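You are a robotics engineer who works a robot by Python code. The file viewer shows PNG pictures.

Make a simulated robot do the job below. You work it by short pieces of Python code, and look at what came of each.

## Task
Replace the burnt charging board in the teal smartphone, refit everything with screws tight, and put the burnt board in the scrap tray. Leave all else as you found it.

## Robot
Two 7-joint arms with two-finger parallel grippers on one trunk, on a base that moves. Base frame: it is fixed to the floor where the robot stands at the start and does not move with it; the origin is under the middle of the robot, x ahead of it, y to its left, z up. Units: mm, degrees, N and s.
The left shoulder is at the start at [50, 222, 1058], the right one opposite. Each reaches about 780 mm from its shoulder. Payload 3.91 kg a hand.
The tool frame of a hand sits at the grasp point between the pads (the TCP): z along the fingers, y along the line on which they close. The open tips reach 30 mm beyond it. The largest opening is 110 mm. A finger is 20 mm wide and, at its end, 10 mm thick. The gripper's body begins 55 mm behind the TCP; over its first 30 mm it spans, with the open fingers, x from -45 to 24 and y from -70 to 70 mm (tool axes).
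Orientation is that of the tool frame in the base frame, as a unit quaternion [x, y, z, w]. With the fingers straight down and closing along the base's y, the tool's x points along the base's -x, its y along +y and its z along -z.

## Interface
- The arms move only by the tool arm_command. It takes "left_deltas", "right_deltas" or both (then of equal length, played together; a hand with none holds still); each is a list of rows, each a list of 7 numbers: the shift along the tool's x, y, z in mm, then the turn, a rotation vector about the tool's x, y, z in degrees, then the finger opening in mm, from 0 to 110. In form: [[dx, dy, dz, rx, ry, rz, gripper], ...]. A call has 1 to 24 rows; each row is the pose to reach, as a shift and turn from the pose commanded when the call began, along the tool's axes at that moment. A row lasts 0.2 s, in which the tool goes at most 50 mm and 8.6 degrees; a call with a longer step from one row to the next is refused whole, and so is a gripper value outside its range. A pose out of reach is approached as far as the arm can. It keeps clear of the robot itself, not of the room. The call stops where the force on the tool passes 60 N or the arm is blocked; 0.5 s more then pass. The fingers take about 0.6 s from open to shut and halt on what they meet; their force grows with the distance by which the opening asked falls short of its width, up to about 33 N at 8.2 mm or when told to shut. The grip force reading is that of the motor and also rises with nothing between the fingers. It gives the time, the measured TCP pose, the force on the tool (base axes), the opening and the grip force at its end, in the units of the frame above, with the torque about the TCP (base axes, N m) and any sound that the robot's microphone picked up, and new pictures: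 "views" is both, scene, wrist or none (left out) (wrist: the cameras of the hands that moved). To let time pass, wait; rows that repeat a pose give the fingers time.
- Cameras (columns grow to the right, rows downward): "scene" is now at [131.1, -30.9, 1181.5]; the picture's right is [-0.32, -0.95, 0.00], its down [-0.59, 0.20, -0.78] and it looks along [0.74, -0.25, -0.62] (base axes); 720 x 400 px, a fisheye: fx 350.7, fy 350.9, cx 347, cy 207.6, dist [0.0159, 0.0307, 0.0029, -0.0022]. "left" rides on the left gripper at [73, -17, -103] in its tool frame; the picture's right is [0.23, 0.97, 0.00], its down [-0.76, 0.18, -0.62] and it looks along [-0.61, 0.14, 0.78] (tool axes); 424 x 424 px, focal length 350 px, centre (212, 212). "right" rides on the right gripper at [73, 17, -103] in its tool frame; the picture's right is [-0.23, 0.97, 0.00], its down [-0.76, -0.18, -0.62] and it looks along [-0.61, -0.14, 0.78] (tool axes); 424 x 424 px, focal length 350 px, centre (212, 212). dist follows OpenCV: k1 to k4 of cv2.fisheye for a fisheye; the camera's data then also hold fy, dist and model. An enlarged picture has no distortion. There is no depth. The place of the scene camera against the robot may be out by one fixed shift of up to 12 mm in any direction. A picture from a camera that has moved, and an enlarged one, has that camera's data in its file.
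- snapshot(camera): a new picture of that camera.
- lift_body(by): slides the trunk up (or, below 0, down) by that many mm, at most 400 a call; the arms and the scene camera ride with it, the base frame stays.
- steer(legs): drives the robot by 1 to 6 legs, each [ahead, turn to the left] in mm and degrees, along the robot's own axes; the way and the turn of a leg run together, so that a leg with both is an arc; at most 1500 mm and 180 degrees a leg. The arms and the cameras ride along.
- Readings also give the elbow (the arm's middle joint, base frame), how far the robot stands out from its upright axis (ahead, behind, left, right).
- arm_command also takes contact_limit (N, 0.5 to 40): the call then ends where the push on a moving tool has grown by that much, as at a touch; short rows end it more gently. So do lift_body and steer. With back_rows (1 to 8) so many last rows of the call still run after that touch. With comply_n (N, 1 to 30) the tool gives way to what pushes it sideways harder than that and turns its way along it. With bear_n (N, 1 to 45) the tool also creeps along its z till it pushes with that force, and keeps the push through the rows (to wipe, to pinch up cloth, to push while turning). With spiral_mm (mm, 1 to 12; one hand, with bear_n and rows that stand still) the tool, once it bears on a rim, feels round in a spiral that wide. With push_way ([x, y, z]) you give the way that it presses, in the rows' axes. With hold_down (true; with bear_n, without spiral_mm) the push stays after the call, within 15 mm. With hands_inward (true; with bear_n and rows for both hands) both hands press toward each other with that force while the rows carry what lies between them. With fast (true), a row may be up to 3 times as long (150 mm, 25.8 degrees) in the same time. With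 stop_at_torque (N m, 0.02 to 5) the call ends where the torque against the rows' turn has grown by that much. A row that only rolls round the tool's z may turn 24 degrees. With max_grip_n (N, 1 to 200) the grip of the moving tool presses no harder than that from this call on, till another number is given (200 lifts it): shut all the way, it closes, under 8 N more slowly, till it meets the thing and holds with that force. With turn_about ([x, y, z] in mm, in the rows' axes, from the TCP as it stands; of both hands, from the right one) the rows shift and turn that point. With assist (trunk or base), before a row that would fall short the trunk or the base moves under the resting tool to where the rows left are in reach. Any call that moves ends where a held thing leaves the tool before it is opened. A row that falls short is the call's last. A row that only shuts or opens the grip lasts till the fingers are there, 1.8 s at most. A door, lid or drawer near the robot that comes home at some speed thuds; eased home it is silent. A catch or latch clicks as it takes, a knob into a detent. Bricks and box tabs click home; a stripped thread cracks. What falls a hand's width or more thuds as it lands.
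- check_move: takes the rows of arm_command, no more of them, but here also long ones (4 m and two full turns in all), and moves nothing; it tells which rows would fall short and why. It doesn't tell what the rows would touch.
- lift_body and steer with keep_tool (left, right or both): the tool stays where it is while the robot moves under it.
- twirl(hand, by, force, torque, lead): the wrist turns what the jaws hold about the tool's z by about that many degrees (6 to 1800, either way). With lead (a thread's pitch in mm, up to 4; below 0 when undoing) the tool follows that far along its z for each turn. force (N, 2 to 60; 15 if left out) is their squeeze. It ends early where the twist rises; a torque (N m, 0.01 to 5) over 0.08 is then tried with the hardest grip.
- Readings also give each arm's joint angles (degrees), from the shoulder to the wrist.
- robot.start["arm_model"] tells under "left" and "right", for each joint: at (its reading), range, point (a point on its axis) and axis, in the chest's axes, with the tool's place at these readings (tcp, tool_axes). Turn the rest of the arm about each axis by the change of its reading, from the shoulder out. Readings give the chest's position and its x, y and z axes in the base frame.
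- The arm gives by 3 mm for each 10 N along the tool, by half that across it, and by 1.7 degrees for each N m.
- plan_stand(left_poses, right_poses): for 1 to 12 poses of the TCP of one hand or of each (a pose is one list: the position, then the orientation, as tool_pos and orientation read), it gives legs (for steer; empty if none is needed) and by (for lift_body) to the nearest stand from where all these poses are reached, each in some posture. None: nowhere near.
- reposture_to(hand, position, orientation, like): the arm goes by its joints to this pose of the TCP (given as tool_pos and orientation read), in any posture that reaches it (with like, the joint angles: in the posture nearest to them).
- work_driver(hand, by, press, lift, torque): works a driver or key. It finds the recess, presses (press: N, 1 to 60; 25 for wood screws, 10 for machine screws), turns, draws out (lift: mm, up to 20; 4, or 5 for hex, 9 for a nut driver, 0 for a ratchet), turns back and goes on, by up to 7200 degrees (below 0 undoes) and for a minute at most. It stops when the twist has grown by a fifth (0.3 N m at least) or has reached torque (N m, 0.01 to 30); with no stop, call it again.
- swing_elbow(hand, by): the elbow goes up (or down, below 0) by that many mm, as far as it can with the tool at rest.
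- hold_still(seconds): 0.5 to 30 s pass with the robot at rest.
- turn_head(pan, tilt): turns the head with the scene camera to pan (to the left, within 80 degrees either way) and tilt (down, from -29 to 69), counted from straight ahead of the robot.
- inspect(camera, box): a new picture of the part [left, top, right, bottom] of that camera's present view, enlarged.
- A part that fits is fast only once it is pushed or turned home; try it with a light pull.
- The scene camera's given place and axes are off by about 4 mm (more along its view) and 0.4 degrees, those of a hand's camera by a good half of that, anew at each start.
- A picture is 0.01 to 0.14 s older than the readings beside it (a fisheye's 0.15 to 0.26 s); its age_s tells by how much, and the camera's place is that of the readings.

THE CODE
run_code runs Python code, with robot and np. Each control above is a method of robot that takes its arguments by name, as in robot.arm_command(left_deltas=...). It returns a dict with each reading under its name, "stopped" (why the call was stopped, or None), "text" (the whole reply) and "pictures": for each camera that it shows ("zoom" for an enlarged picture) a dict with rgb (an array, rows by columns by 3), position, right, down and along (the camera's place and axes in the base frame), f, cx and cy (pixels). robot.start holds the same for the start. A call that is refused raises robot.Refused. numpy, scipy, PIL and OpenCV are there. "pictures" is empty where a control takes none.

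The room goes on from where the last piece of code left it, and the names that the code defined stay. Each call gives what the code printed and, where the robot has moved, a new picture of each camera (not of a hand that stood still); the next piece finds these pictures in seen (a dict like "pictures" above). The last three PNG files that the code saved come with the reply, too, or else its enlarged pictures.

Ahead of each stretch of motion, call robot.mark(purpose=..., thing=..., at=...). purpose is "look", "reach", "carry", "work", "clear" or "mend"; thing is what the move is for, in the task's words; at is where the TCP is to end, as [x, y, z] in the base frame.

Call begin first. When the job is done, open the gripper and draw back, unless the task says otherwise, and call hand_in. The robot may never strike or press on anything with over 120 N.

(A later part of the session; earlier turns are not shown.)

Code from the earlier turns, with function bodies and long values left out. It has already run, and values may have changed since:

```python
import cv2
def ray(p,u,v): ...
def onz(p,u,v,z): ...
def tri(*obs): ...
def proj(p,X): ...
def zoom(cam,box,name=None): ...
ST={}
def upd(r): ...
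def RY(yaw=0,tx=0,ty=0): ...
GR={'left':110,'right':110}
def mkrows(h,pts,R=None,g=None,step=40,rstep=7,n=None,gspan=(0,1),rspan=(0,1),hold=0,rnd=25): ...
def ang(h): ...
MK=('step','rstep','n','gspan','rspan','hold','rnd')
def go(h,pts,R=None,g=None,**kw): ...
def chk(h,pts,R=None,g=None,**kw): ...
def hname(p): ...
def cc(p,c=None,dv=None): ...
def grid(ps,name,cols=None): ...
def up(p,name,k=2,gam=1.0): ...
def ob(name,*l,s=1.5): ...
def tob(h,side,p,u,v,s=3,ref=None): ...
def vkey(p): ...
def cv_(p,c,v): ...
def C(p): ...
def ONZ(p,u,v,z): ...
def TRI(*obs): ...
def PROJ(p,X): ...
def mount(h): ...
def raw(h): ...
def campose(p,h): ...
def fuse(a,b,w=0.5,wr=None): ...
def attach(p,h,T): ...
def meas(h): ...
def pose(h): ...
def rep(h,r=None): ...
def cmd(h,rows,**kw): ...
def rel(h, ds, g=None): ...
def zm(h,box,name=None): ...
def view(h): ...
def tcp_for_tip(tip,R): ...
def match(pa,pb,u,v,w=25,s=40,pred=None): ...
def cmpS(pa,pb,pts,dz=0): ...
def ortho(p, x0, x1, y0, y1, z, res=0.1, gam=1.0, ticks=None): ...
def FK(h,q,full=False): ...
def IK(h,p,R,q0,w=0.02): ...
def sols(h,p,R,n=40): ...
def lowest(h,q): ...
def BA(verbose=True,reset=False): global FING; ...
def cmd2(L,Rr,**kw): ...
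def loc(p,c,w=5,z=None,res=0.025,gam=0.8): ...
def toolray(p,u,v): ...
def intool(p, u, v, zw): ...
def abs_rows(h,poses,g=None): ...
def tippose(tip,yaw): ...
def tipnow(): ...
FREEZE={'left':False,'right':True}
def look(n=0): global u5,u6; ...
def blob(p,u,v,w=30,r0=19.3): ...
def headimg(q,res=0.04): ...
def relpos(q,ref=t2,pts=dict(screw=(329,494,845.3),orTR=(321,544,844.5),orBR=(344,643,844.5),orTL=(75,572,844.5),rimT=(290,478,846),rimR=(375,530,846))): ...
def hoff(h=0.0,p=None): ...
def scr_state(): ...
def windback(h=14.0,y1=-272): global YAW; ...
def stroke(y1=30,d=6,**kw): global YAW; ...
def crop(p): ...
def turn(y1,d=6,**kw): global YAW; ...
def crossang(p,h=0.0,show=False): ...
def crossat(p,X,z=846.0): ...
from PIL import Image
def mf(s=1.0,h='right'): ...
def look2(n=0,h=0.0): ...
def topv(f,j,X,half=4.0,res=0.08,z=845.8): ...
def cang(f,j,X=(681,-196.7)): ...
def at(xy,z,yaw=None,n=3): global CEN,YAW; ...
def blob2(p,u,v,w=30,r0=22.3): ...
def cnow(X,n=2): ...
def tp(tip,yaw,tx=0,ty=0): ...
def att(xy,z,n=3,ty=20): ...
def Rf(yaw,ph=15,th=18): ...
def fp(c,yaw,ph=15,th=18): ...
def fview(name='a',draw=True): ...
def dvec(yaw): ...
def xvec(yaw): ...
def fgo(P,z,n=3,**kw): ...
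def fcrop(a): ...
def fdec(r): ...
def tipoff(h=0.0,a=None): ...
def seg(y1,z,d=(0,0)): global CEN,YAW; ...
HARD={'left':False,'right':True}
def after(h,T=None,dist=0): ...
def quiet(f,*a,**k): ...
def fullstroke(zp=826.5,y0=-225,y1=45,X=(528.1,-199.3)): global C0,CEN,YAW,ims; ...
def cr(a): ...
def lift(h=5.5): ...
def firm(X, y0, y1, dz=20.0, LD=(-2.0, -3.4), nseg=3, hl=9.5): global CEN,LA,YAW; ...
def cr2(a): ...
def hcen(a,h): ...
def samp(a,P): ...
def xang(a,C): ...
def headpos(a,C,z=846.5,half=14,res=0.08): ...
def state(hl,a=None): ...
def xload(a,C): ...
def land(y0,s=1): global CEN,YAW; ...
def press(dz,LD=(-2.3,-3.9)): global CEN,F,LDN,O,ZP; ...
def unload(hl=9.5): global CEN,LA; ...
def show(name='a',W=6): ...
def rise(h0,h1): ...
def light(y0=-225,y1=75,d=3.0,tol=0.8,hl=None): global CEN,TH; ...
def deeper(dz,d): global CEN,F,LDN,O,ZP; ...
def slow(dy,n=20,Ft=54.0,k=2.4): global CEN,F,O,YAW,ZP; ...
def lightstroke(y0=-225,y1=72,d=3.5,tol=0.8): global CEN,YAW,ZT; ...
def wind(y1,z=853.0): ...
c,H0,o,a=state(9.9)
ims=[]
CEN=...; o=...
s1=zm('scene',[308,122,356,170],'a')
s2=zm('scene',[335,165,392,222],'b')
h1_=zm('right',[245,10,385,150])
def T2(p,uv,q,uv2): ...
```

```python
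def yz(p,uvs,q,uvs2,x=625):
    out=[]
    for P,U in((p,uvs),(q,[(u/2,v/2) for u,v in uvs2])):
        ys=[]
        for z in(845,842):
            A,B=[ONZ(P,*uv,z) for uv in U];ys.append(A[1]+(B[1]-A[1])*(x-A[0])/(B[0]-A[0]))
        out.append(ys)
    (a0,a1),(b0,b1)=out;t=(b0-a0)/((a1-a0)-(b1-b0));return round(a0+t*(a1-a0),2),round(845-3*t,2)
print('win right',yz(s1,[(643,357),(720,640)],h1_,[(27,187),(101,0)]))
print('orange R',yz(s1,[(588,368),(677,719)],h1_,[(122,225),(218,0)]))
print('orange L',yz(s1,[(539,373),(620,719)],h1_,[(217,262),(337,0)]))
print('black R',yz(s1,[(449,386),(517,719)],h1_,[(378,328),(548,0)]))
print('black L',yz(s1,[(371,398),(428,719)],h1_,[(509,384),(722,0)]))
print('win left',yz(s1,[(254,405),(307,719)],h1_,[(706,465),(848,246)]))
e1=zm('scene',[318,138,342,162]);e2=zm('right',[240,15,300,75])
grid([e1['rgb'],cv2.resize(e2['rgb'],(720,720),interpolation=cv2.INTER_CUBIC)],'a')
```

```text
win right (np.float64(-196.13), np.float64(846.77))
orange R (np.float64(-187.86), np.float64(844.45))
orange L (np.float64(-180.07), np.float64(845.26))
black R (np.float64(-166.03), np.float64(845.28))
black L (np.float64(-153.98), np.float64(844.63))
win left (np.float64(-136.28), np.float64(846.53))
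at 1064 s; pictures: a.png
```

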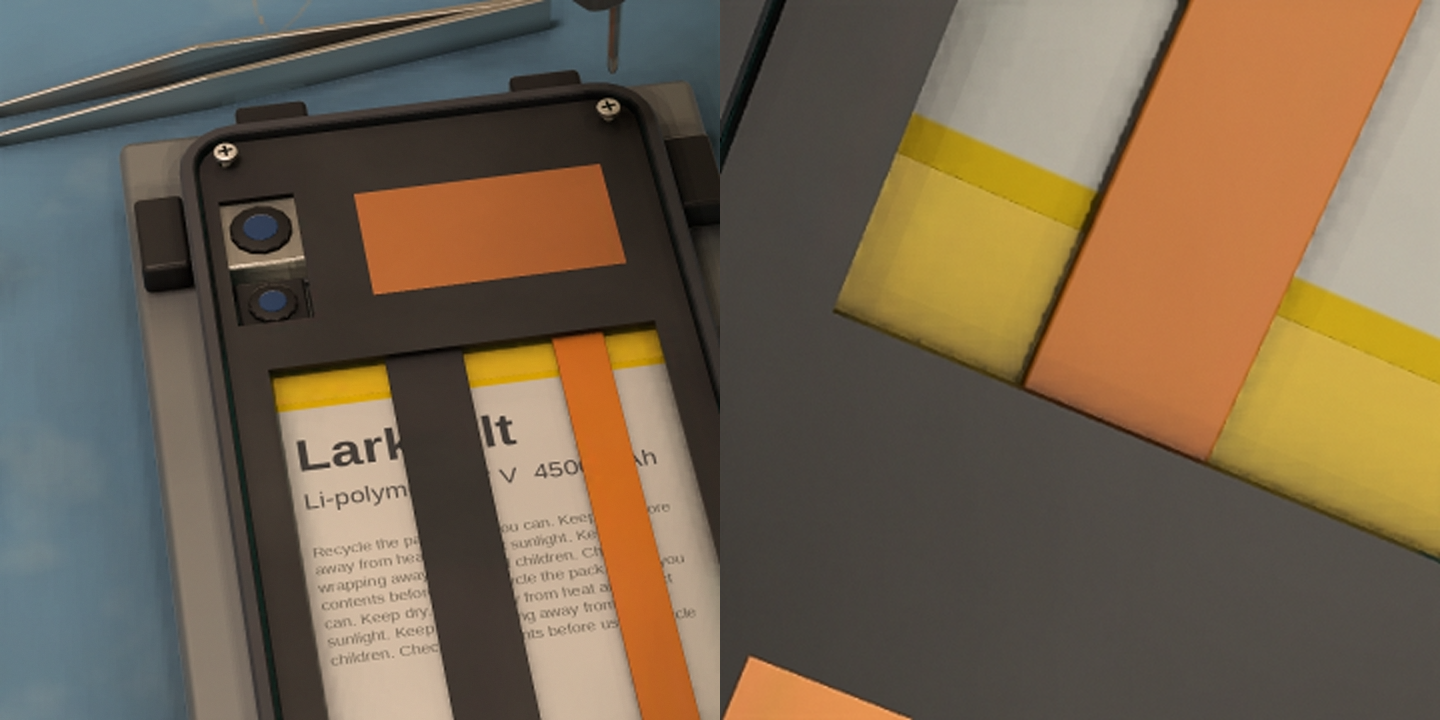

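```python
print(FREEZE,HARD,GR)
print(pose('left'),pose('right'))
```

```text
{'left': False, 'right': True} {'left': False, 'right': True} {'left': 44.0, 'right': 0.0}
(array([537.91, 107.74, 938.84]), Rotation.from_matrix(array([[-1.  , -0.09,  0.  ],
                            [-0.09,  1.  , -0.  ],
                            [-0.  , -0.  , -1.  ]]))) (array([ 679.17, -196.86,  913.53]), Rotation.from_matrix(array([[-0.82, -0.57,  0.  ],
                            [-0.57,  0.82, -0.  ],
                            [ 0.  ,  0.  , -1.  ]])))
at 1064 s; pictures: none, as the robot has not moved
```

```python
print(MK)
s=view('scene');up(s,'s',2)
```

```text
('step', 'rstep', 'n', 'gspan', 'rspan', 'hold', 'rnd')
at 1064 s; pictures: s.png
```

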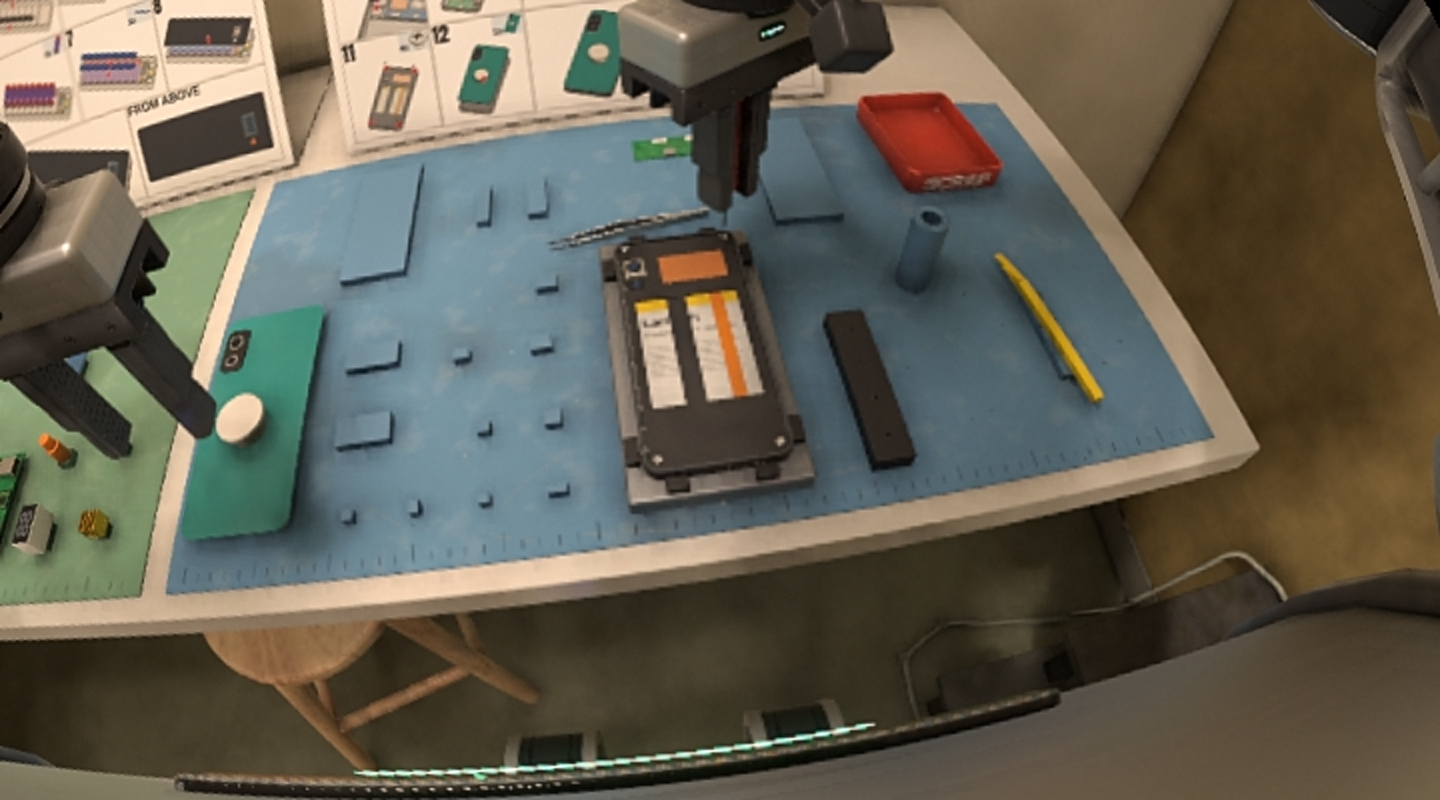

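```python
a=zm('scene',[285,105,425,260],'a')
b=zm('scene',[160,0,330,85],'b')
c=view('right');up(c,'c',2,0.7)
print(a['rgb'].shape)
```

```text
(720, 720, 3)
at 1064 s; pictures: a.png, b.png, c.png
```

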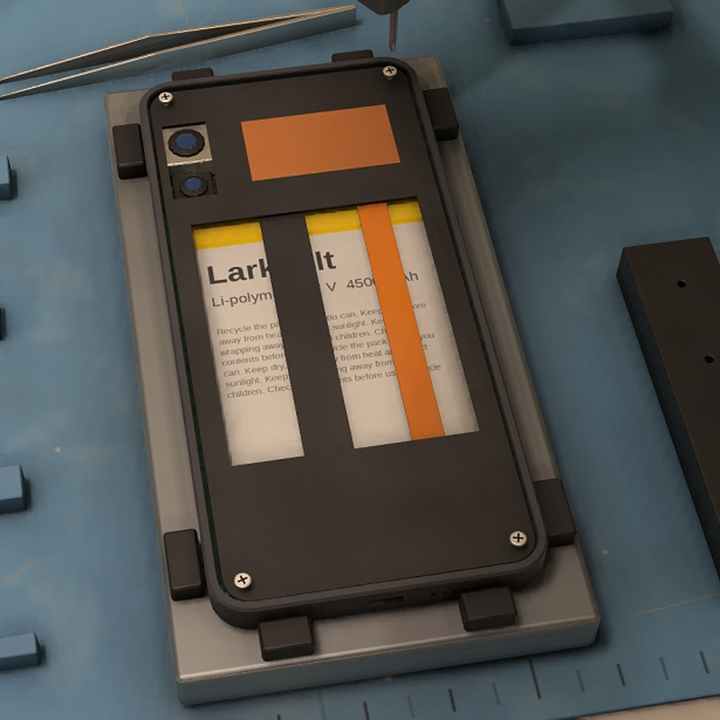

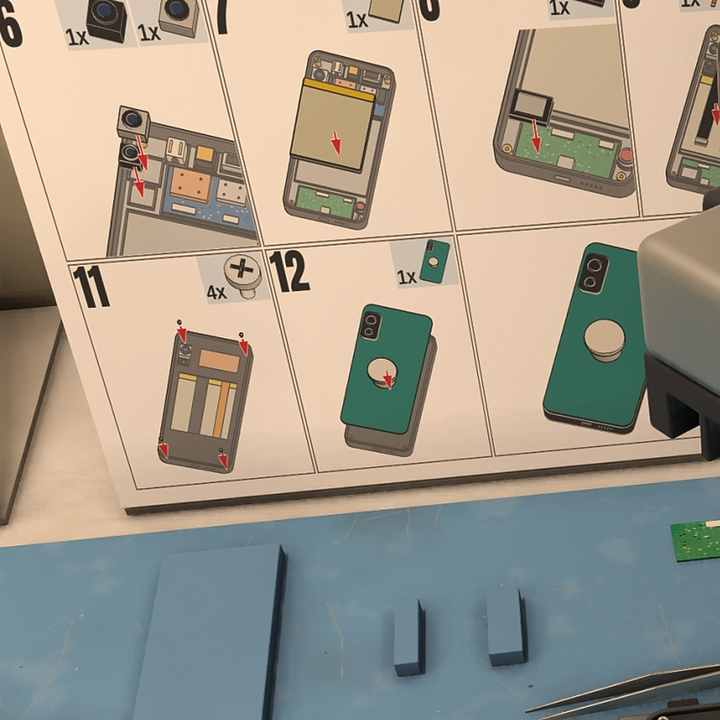

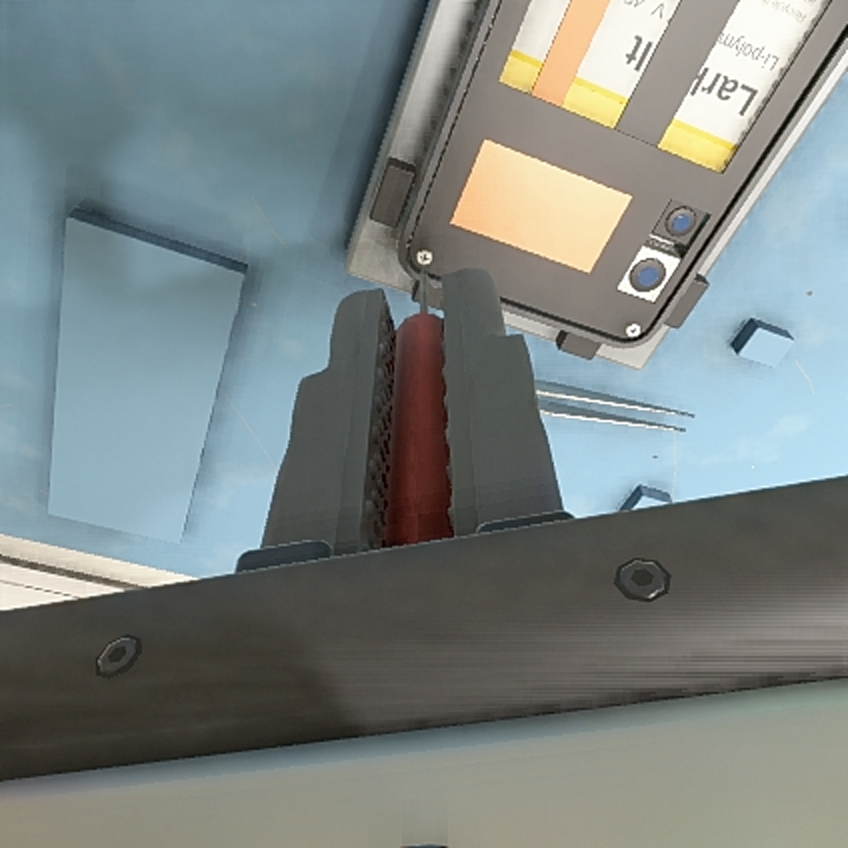

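```python
pr,Rr_=pose('right')
rowsR=mkrows('right',[pr+[0,-5,30],[640,-290,972],[620,-340,972]],RY(-10),0,n=12)
rowsL=mkrows('left',[[590,-100,935],[605,-167,897]],RY(1.4),36,n=12)
print(robot.check_move(right_deltas=rowsR)['text'])
print(np.round(np.array(rowsR),1));print(np.round(np.array(rowsL),1))
```

```text
every row is in reach
[[  0.3  -0.5  -3.3  -0.   -0.    0.8   0. ]
 [  1.3  -1.8 -13.2  -0.   -0.    3.3   0. ]
 [  6.5  -6.  -28.3  -0.   -0.    7.5   0. ]
 [ 21.8 -15.5 -36.5  -0.   -0.   12.5   0. ]
 [ 38.4 -25.5 -42.2  -0.   -0.   17.5   0. ]
 [ 55.  -35.4 -47.9  -0.   -0.   22.5   0. ]
 [ 71.6 -45.5 -53.5  -0.   -0.   27.5   0. ]
 [ 88.4 -55.9 -57.1  -0.   -0.   32.5   0. ]
 [105.3 -66.8 -58.4  -0.   -0.   37.5   0. ]
 [119.3 -76.  -58.5  -0.   -0.   41.7   0. ]
 [127.8 -81.5 -58.5  -0.   -0.   44.2   0. ]
 [130.6 -83.3 -58.5  -0.   -0.   45.    0. ]]
[[  -0.8   -5.3    0.1   -0.     0.     0.1   43.9]
 [  -3.4  -21.3    0.4   -0.     0.     0.3   43.4]
 [  -7.6  -48.     0.9   -0.     0.     0.6   42.7]
 [ -12.7  -80.     1.5   -0.     0.     1.    41.8]
 [ -17.7 -112.     2.1   -0.     0.     1.4   40.9]
 [ -22.8 -144.     2.7   -0.     0.1    1.8   40. ]
 [ -27.9 -176.     3.3   -0.     0.1    2.2   39.1]
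 [ -32.8 -207.8    6.2   -0.     0.1    2.7   38.2]
 [ -36.9 -237.4   18.5   -0.     0.1    3.1   37.3]
 [ -40.  -260.8   31.6   -0.     0.1    3.4   36.6]
 [ -41.8 -274.9   39.4   -0.     0.1    3.6   36.1]
 [ -42.4 -279.6   42.    -0.     0.1    3.7   36. ]]
at 1064 s; pictures: scene
```

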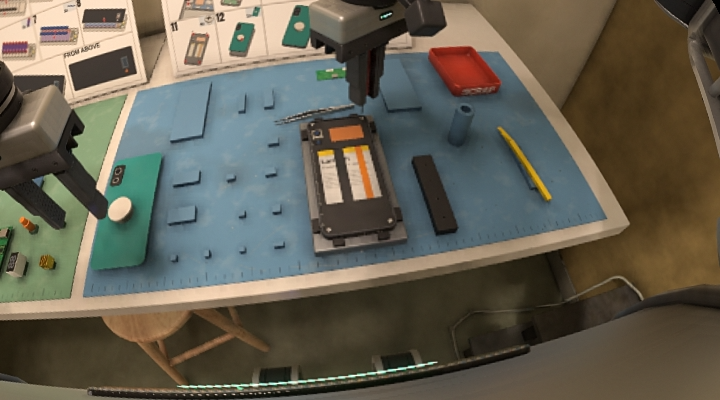

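```python
robot.mark(purpose='reach',thing='mid frame',at=[605,-167,897])
FREEZE['right']=False;HARD['right']=False
r=cmd2(rowsL+[rowsL[-1]],rowsR)
a=view('left');up(a,'a',2,0.7)
b=zm('left',[110,40,330,260]);
im=ortho(b,550,650,-215,-120,845,0.125,0.7,5);Image.fromarray(im).save('b.png')
```

```text
left read [ 605.  -164.3  897.7] [ 1.49 -0.    0.23] F [0.6, -0.5, 0.2] T [0.0, 0.0, 0.02] gap 36.1 gf 0.1 t 1066.5 stopped: None
   meas-cmd [0.75 2.5  1.26] est [ 605.44 -165.53  897.74] [ 1.46 -0.02  0.15]
right read [ 618.5 -340.1  971.2] [-9.87  0.01  0.11] F [-0.3, 0.0, -0.5] T [0.03, 0.0, 0.02] gap 11.4 gf 32.8 t 1066.5 stopped: None
   meas-cmd [-1.35 -0.44 -0.04] est [ 619.62 -340.13  971.99] [-9.96  0.01  0.03]
at 1067 s; pictures: scene, right, left, a.png, b.png
```

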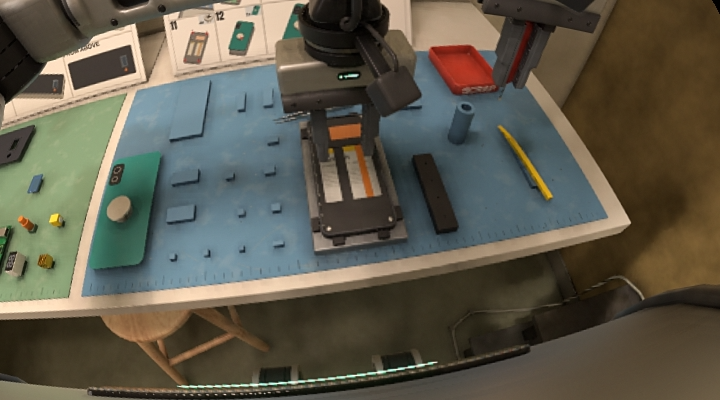

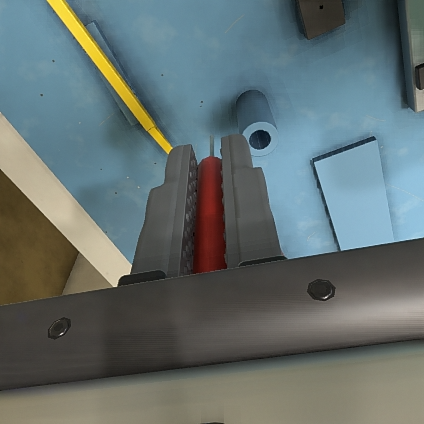

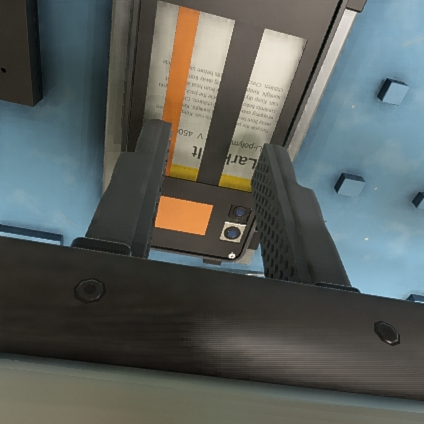

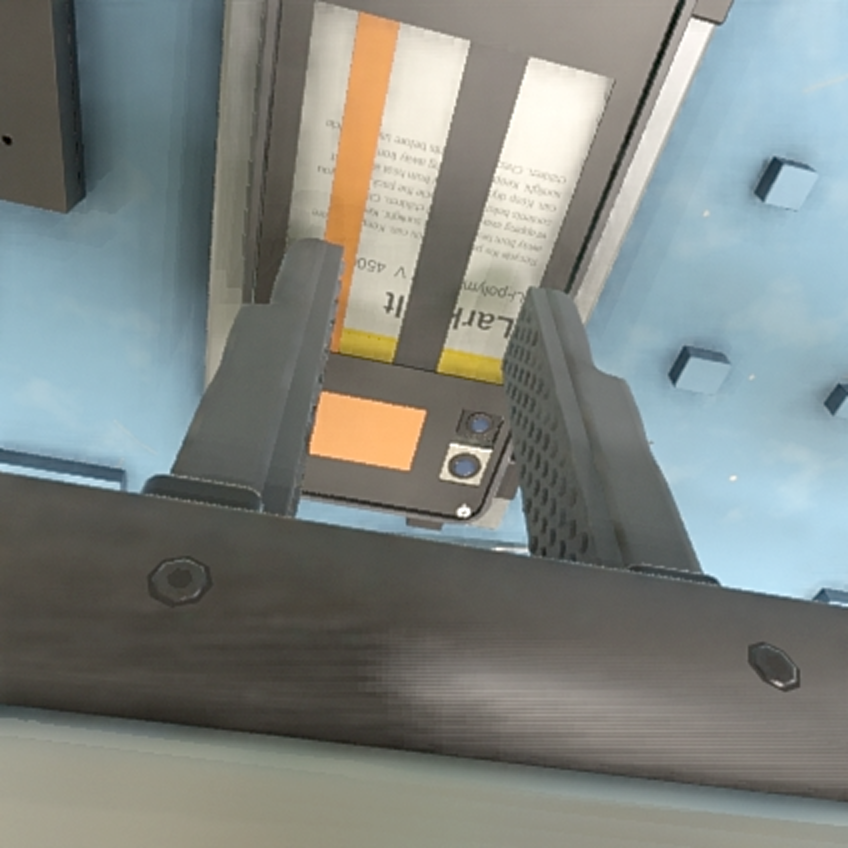

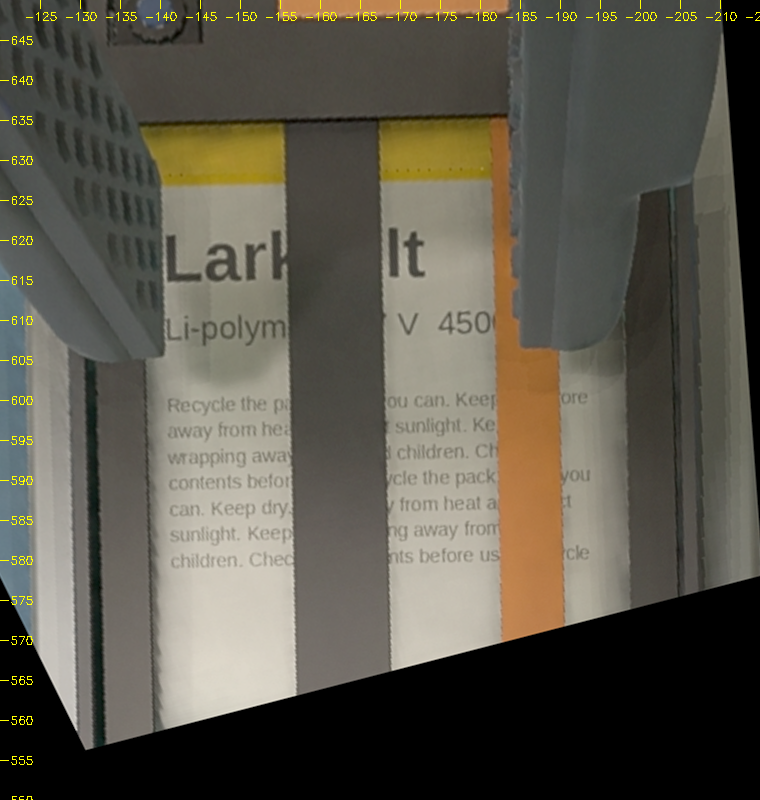

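```python
robot.mark(purpose='reach',thing='mid frame',at=[605,-168,874])
FREEZE['left']=True;HARD['left']=True
r=go('left',[[605,-168.2,879]],RY(1.2),36,n=3,hold=1)
b=zm('left',[110,70,330,220]);
im=ortho(b,565,625,-210,-125,845,0.1,0.7,5);Image.fromarray(im).save('b.png')
a=zm('scene',[305,140,395,200],'a')
```

```text
left read [ 605.6 -168.   879.4] [ 1.49 -0.    0.23] F [-0.2, 0.0, 0.1] T [-0.01, -0.01, -0.03] gap 36.1 gf 0.0 t 1067.5 stopped: None
at 1067 s; pictures: scene, left, b.png, a.png
```

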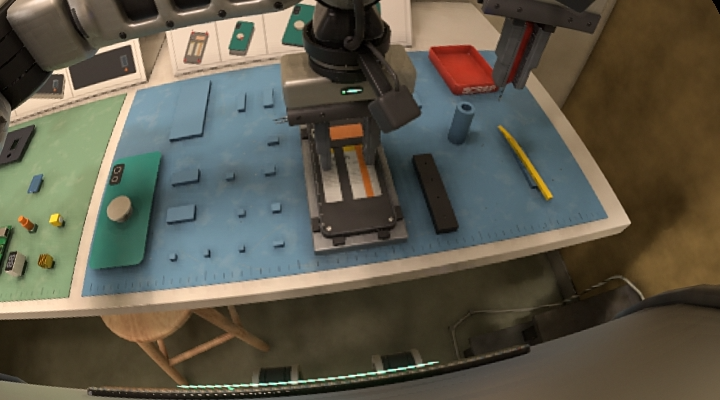

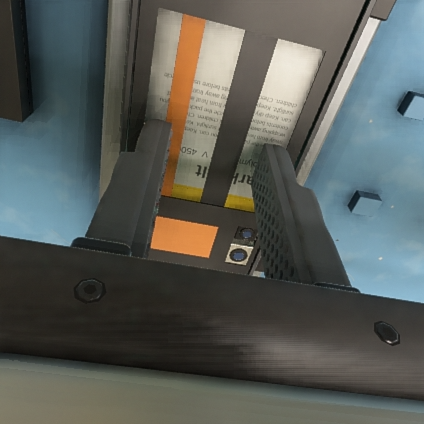

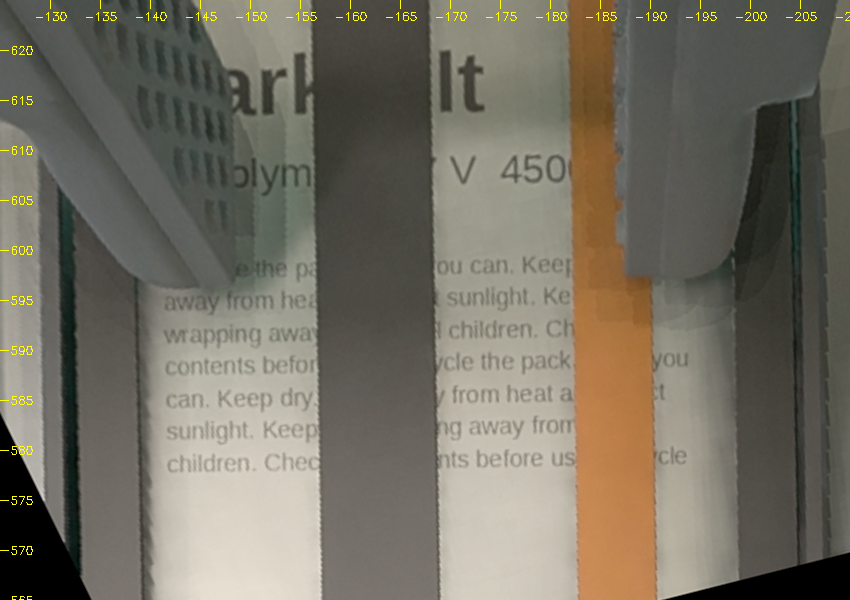

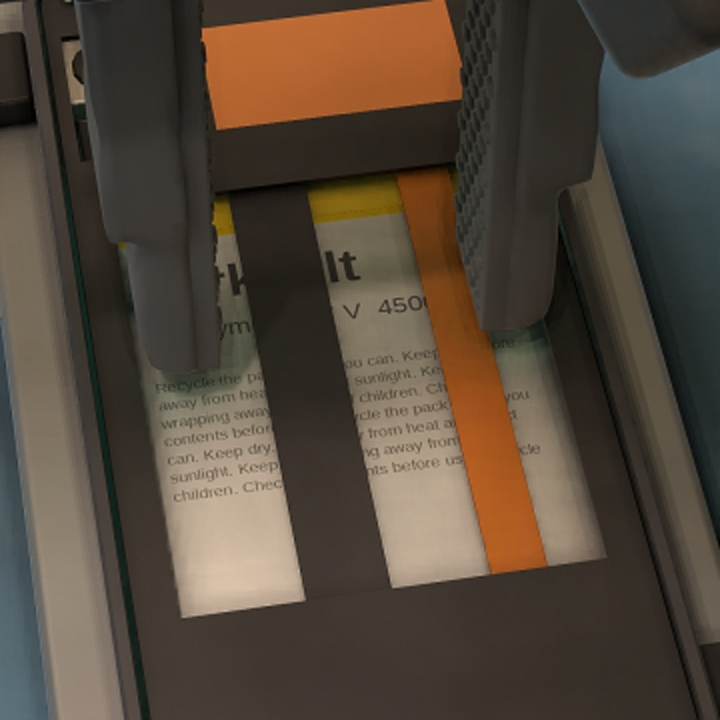

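```python
p,R=pose('left')
rows=abs_rows('left',[(np.array([605,-168.7,z]),R) for z in (877.5,876,875,874.3,873.7,873.1,872.5,872,871.5)])
r=cmd('left',rows,contact_limit=2.0)
r=mf(0.6,'left')
b=zm('left',[110,70,330,220]);
im=ortho(b,565,625,-210,-125,845,0.1,0.7,5);Image.fromarray(im).save('b.png')
a=zm('scene',[305,140,395,200],'a')
```

```text
left read [ 605.8 -168.4  873.5] [ 1.49 -0.    0.23] F [0.3, 0.1, 0.0] T [0.0, -0.01, 0.0] gap 36.1 gf 0.0 t 1069.6 stopped: stopped in row 8 (left hand): the force on the tool changed by as much as was asked; the commanded pose now lies on the row's line, as far along as the tool got
   > stopped in row 8 (left hand): the force on the tool changed by as much as was asked; the commanded pose now lies on the row's line, as far along as the tool got
   est [ 606.49 -168.21  873.44]
mean [0.18, -0.28, 0.59] [0.3, -0.5, 0.1] [0.01, -0.01, -0.03] [605.8, -168.4, 873.5] None
at 1070 s; pictures: scene, left, b.png, a.png
```

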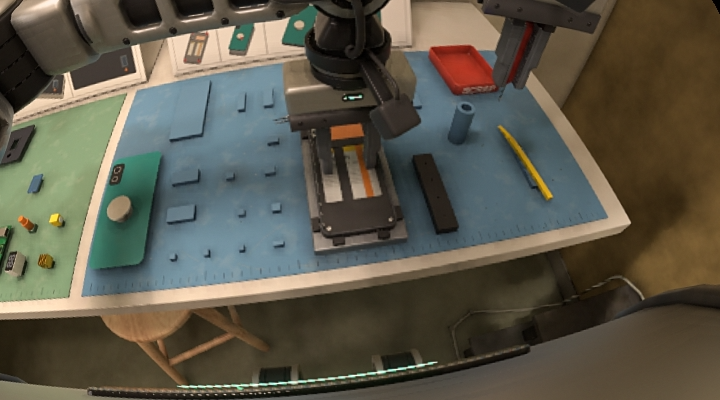

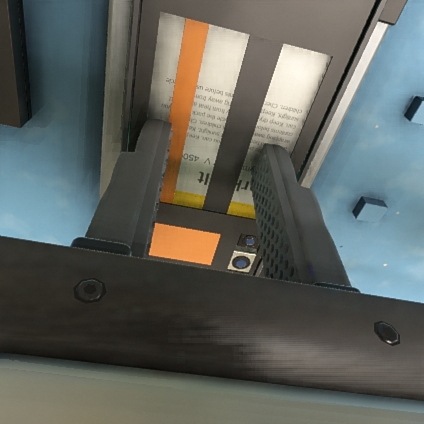

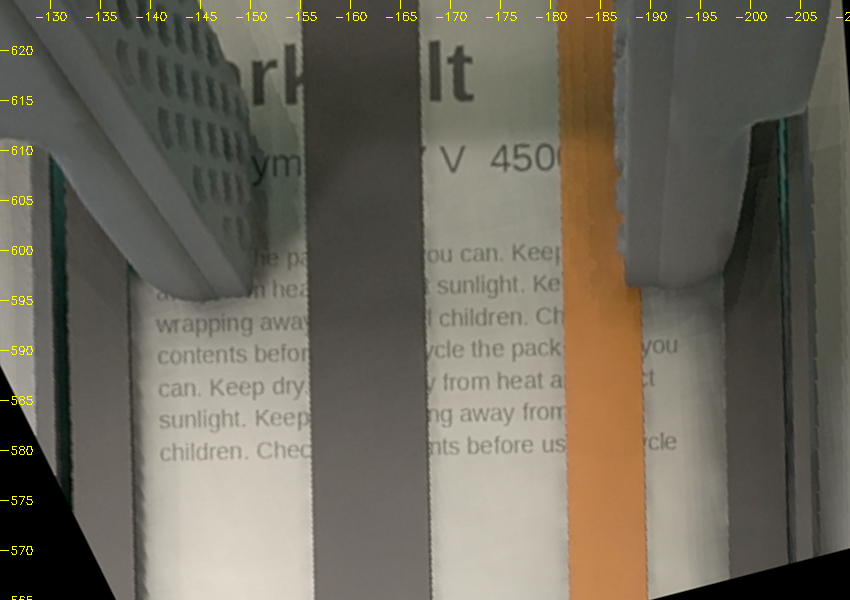

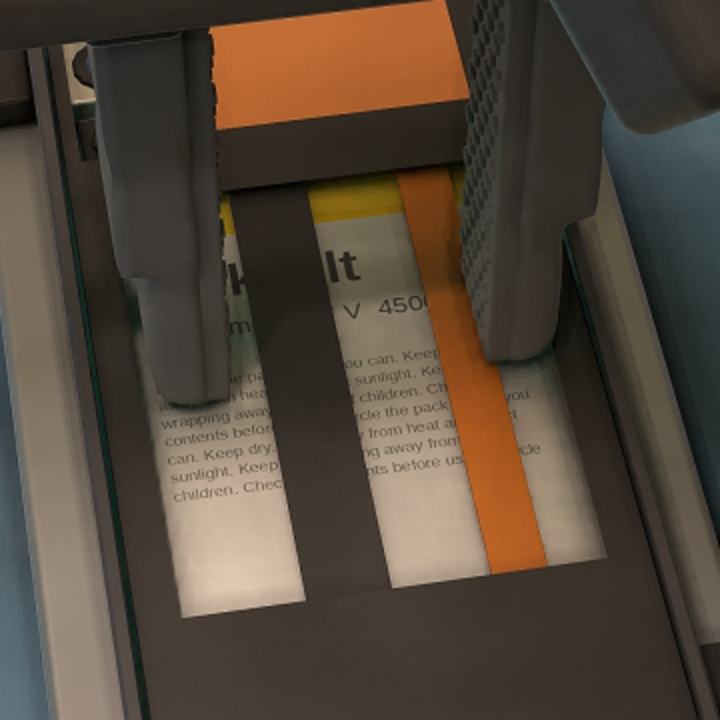

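```python
robot.mark(purpose='work',thing='mid frame',at=[606,-168,873])
r=cmd('left',rel('left',[[0,0,-0.2]]*5,[39.2,42,42,42,42]))
r=mf(0.6,'left');print(ST['left_finger_gap'],ST['left_gripper_force'])
b=zm('left',[110,70,330,220]);
im=ortho(b,565,625,-210,-125,845,0.1,0.7,5);Image.fromarray(im).save('b.png')
a=zm('scene',[305,140,395,200],'a')
```

```text
left read [ 605.9 -167.9  873.7] [1.49 0.11 0.23] F [0.5, 1.5, 0.9] T [0.02, 0.0, -0.02] gap 39.9 gf 0.1 t 1071.3 stopped: None
   > left_mean force: [0.38, 1.32, 0.22]
   > right_mean force: [-0.1, 0.26, -0.23]
mean [0.37, 1.34, 0.32] [0.1, 3.2, 0.0] [0.05, 0.02, -0.02] [605.9, -167.9, 873.7] None
39.9 0.1
at 1072 s; pictures: scene, left, b.png, a.png
```

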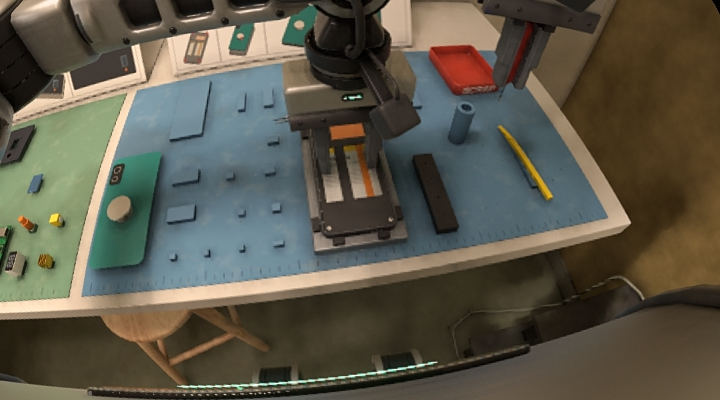

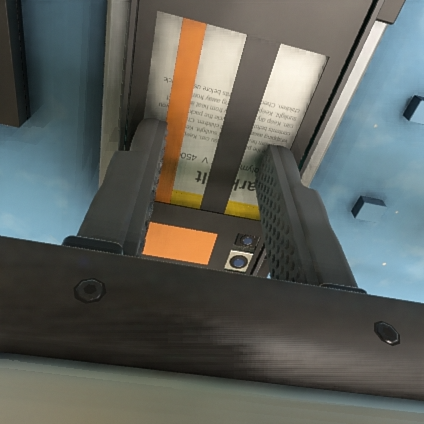

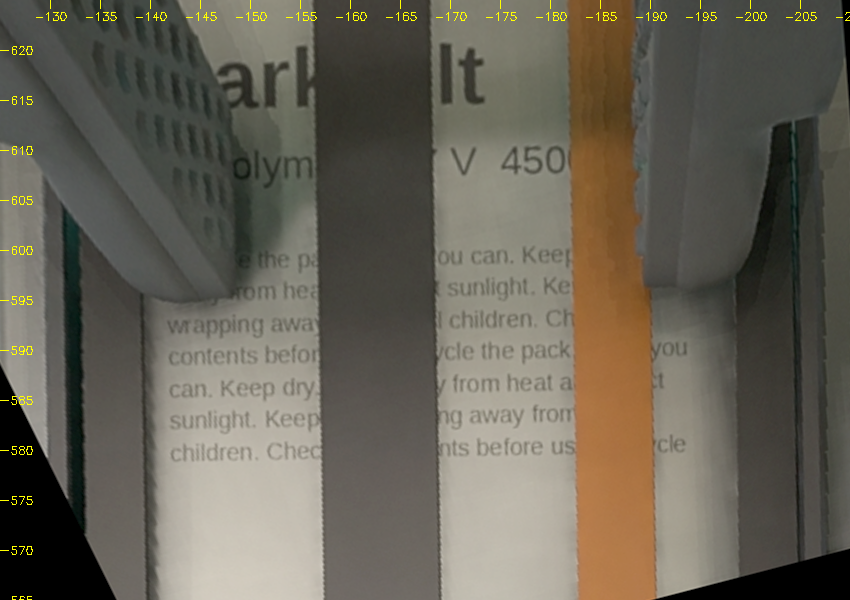

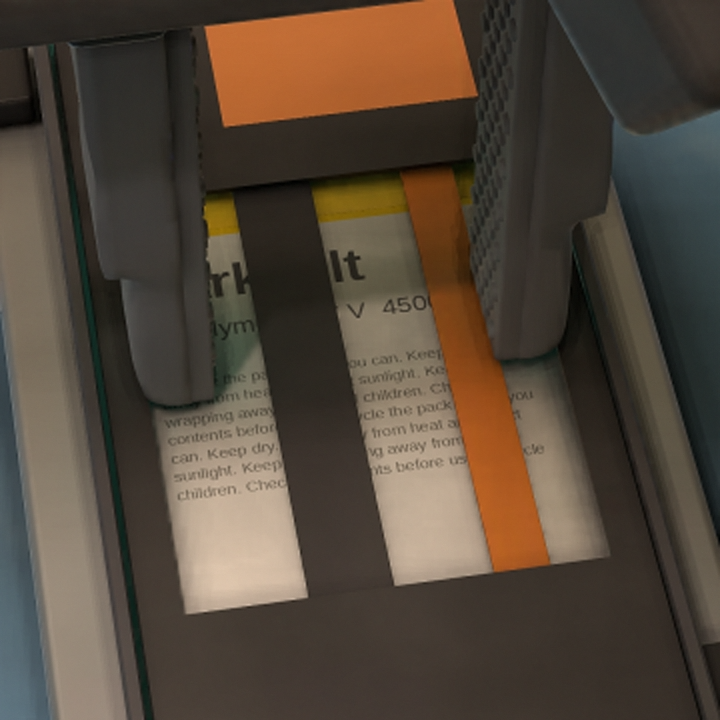

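```python
robot.mark(purpose='carry',thing='mid frame',at=[606,-167.5,878])
r=cmd('left',rel('left',[[0,0.4,0.1],[0,0.7,0.5],[0,0.8,1.2],[0,0.8,2.2],[0,0.8,3.2],[0,0.8,4.2],[0,0.8,4.2],[0,0.8,4.2]]),contact_limit=3.0)
r=mf(0.6,'left');print(ST['left_finger_gap'],ST['left_gripper_force'])
a=zm('scene',[290,105,420,250],'a')
b=zm('scene',[310,180,405,245],'b')
```

```text
left read [ 604.5 -167.   877.1] [ 1.49 -0.    0.23] F [0.1, 0.5, 0.3] T [0.01, -0.02, -0.01] gap 39.9 gf 0.0 t 1073.8 stopped: None
   > left_mean force: [-0.06, -0.1, 0.52]
   > right_mean force: [0.17, 0.12, 0.06]
mean [0.45, -0.1, 0.08] [0.3, 0.0, -0.3] [0.0, 0.01, -0.05] [604.6, -166.9, 877.0] None
39.9 0.0
at 1074 s; pictures: scene, left, a.png, b.png
```

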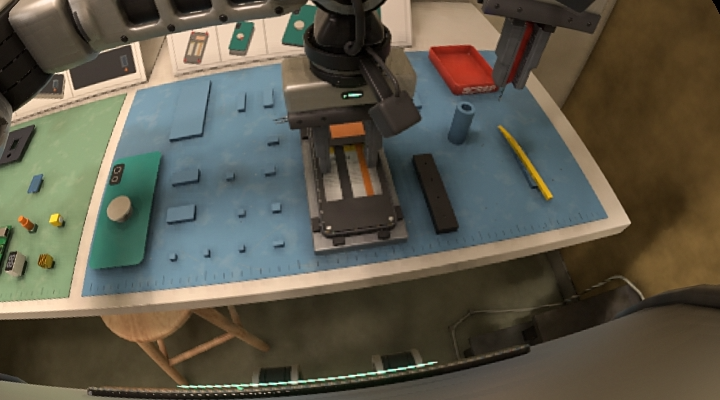

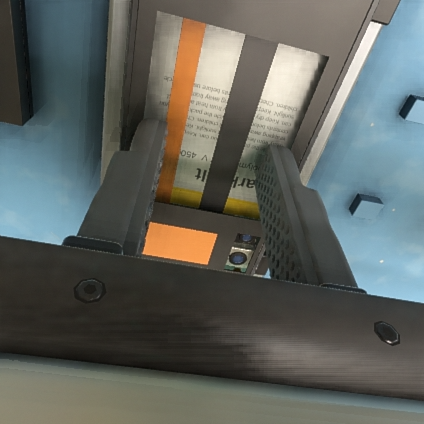

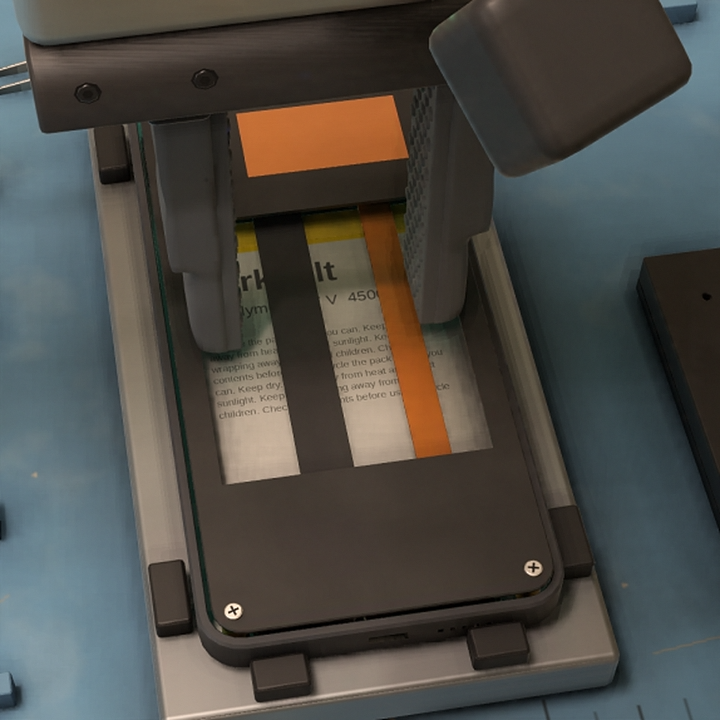

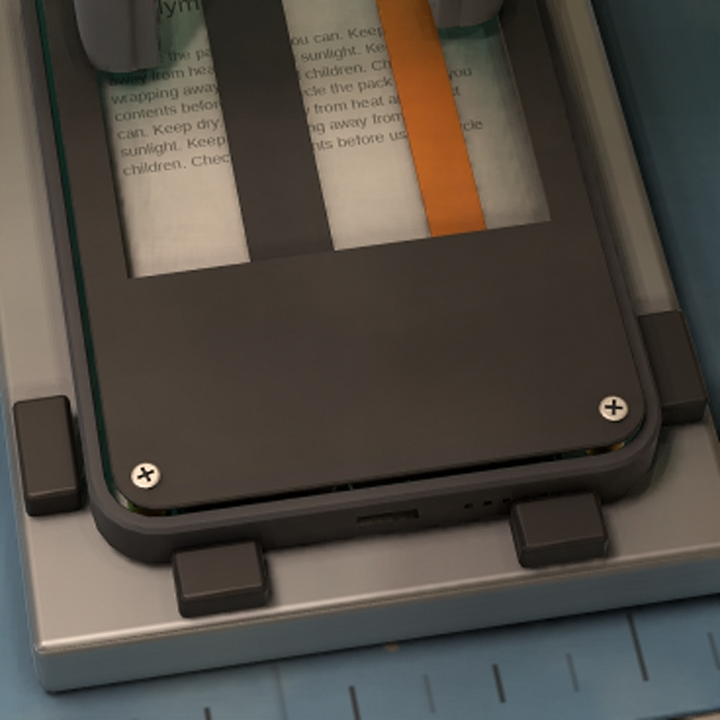

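```python
FB=[130,0,340,130]
f0=zm('left',FB)
r=mf(2.0,'left')
f1=zm('left',FB)
def shiftimg(a,b,box):
    u0,v0,u1,v1=box
    A=cv2.cvtColor(a['rgb'],cv2.COLOR_RGB2GRAY).astype(np.float32)[v0:v1,u0:u1];B=cv2.cvtColor(b['rgb'],cv2.COLOR_RGB2GRAY).astype(np.float32)[v0:v1,u0:u1]
    return A,B
print(f0['rgb'].shape)
grid([f0,f1],'a')
s1=zm('scene',[150,75,310,275])
im=ortho(s1,500,850,-110,100,828.5,0.4,0.8,20);Image.fromarray(im).save('b.png')
```

```text
mean [-0.03, -0.02, -0.17] [0.0, 0.2, 0.1] [0.04, -0.01, -0.01] [604.6, -167.0, 876.9] None
(424, 424, 3)
at 1076 s; pictures: scene, a.png, b.png
```

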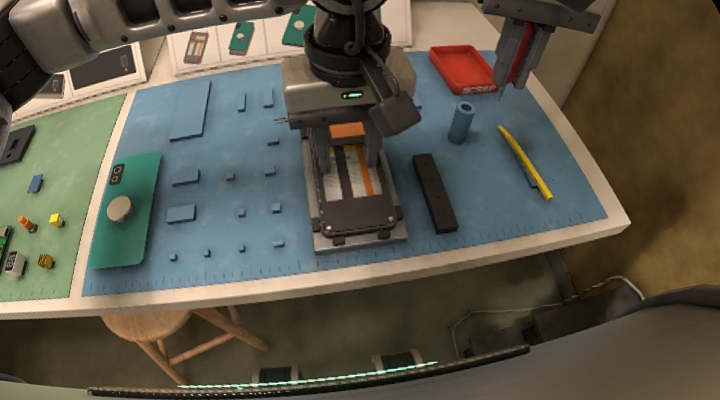

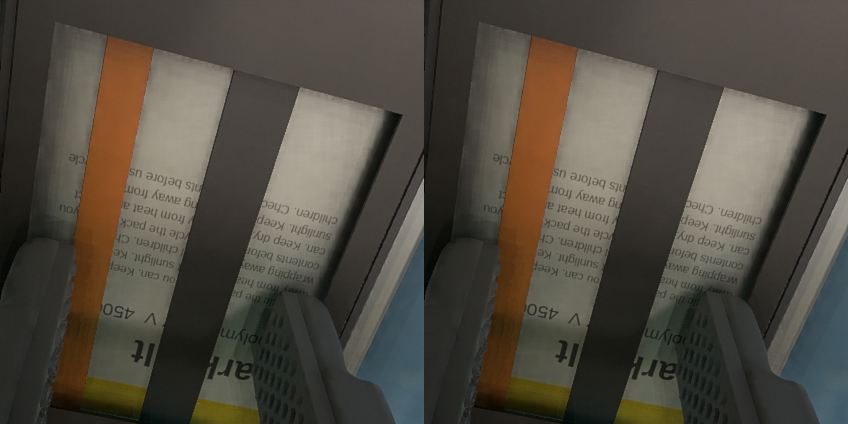

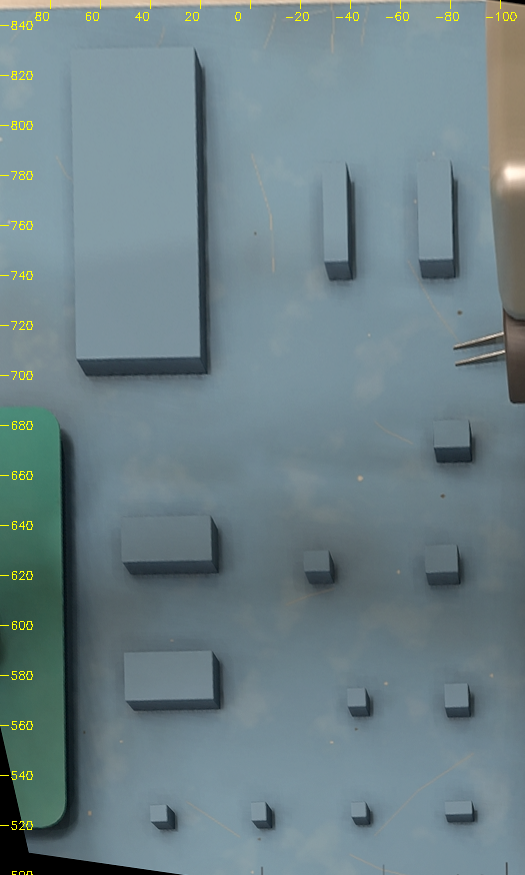

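```python
def wincorners(f):
    g=cv2.cvtColor(f['rgb'],cv2.COLOR_RGB2GRAY).astype(float)
    return g
p,R=pose('left')
robot.mark(purpose='carry',thing='mid frame',at=[590,33,858])
r=go('left',[p+[0,0,16]],R,n=6,hold=1)
f2=zm('left',FB);grid([f1,f2],'a')
b=zm('scene',[290,95,420,250],'b')
```

```text
left read [ 604.9 -167.2  893.7] [ 1.49 -0.    0.23] F [0.6, -0.9, -0.2] T [-0.04, 0.03, -0.04] gap 39.9 gf 0.1 t 1077.8 stopped: None
at 1078 s; pictures: scene, left, a.png, b.png
```

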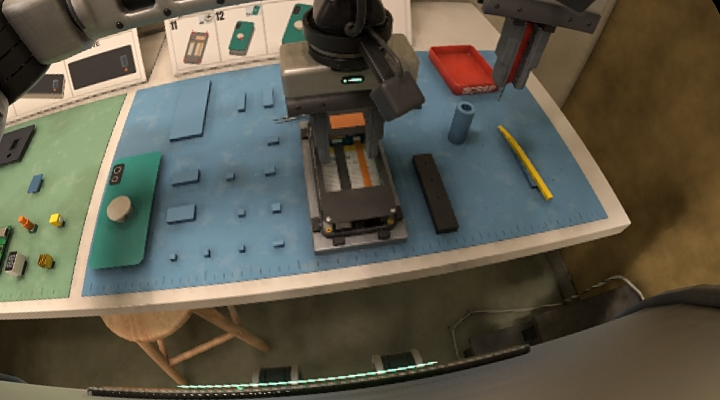

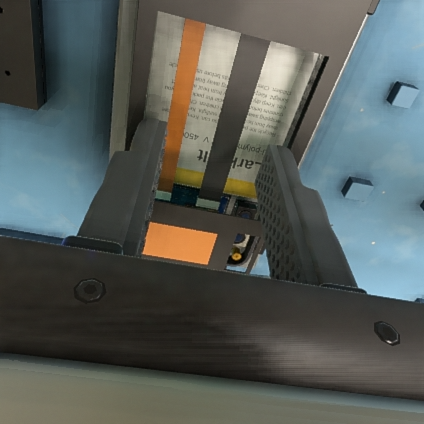

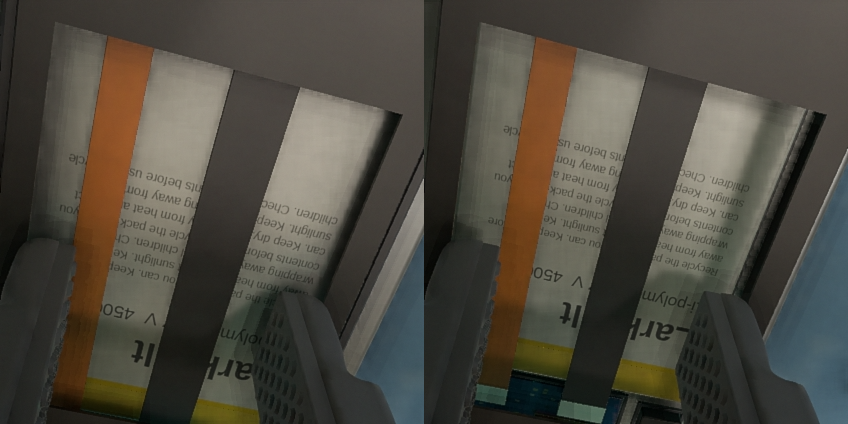

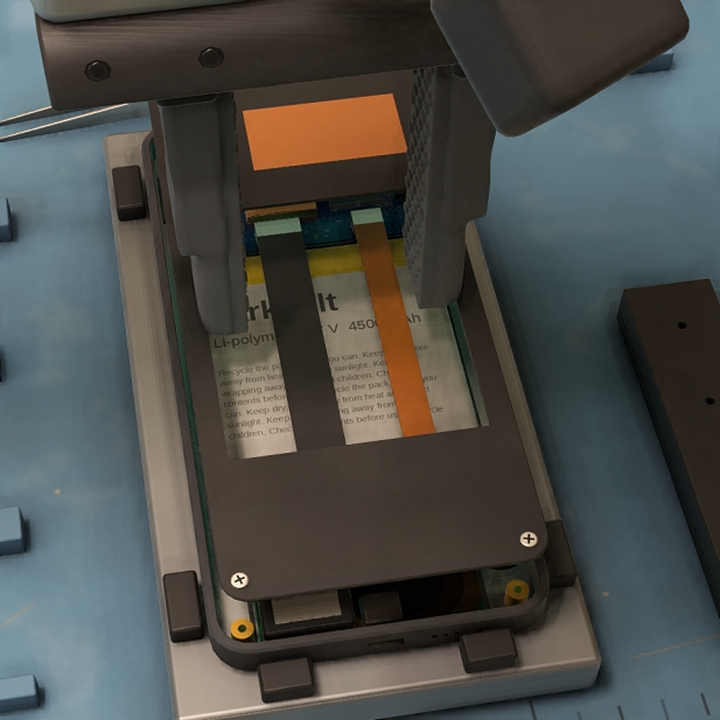

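```python
FREEZE['left']=False;HARD['left']=False
r=go('left',[[596,-40,894],[590,32,885],[590,32.5,870]],RY(1.2),n=17,hold=1)
f3=zm('left',FB);grid([f2,f3],'a')
b=zm('scene',[130,140,250,290],'b')
c=view('left');im=ortho(c,540,700,-30,100,828.5,0.2,0.8,10);Image.fromarray(im).save('c.png')
```

```text
left read [589.9  33.1 871.7] [1.03 0.11 0.12] F [-0.6, -0.8, -0.2] T [0.01, -0.02, -0.03] gap 39.9 gf 0.0 t 1081.6 stopped: None
   meas-cmd [-0.3   1.01  1.2 ] est [589.83  33.05 870.66] [1.09 0.09 0.05]
at 1082 s; pictures: scene, left, a.png, b.png, c.png
```

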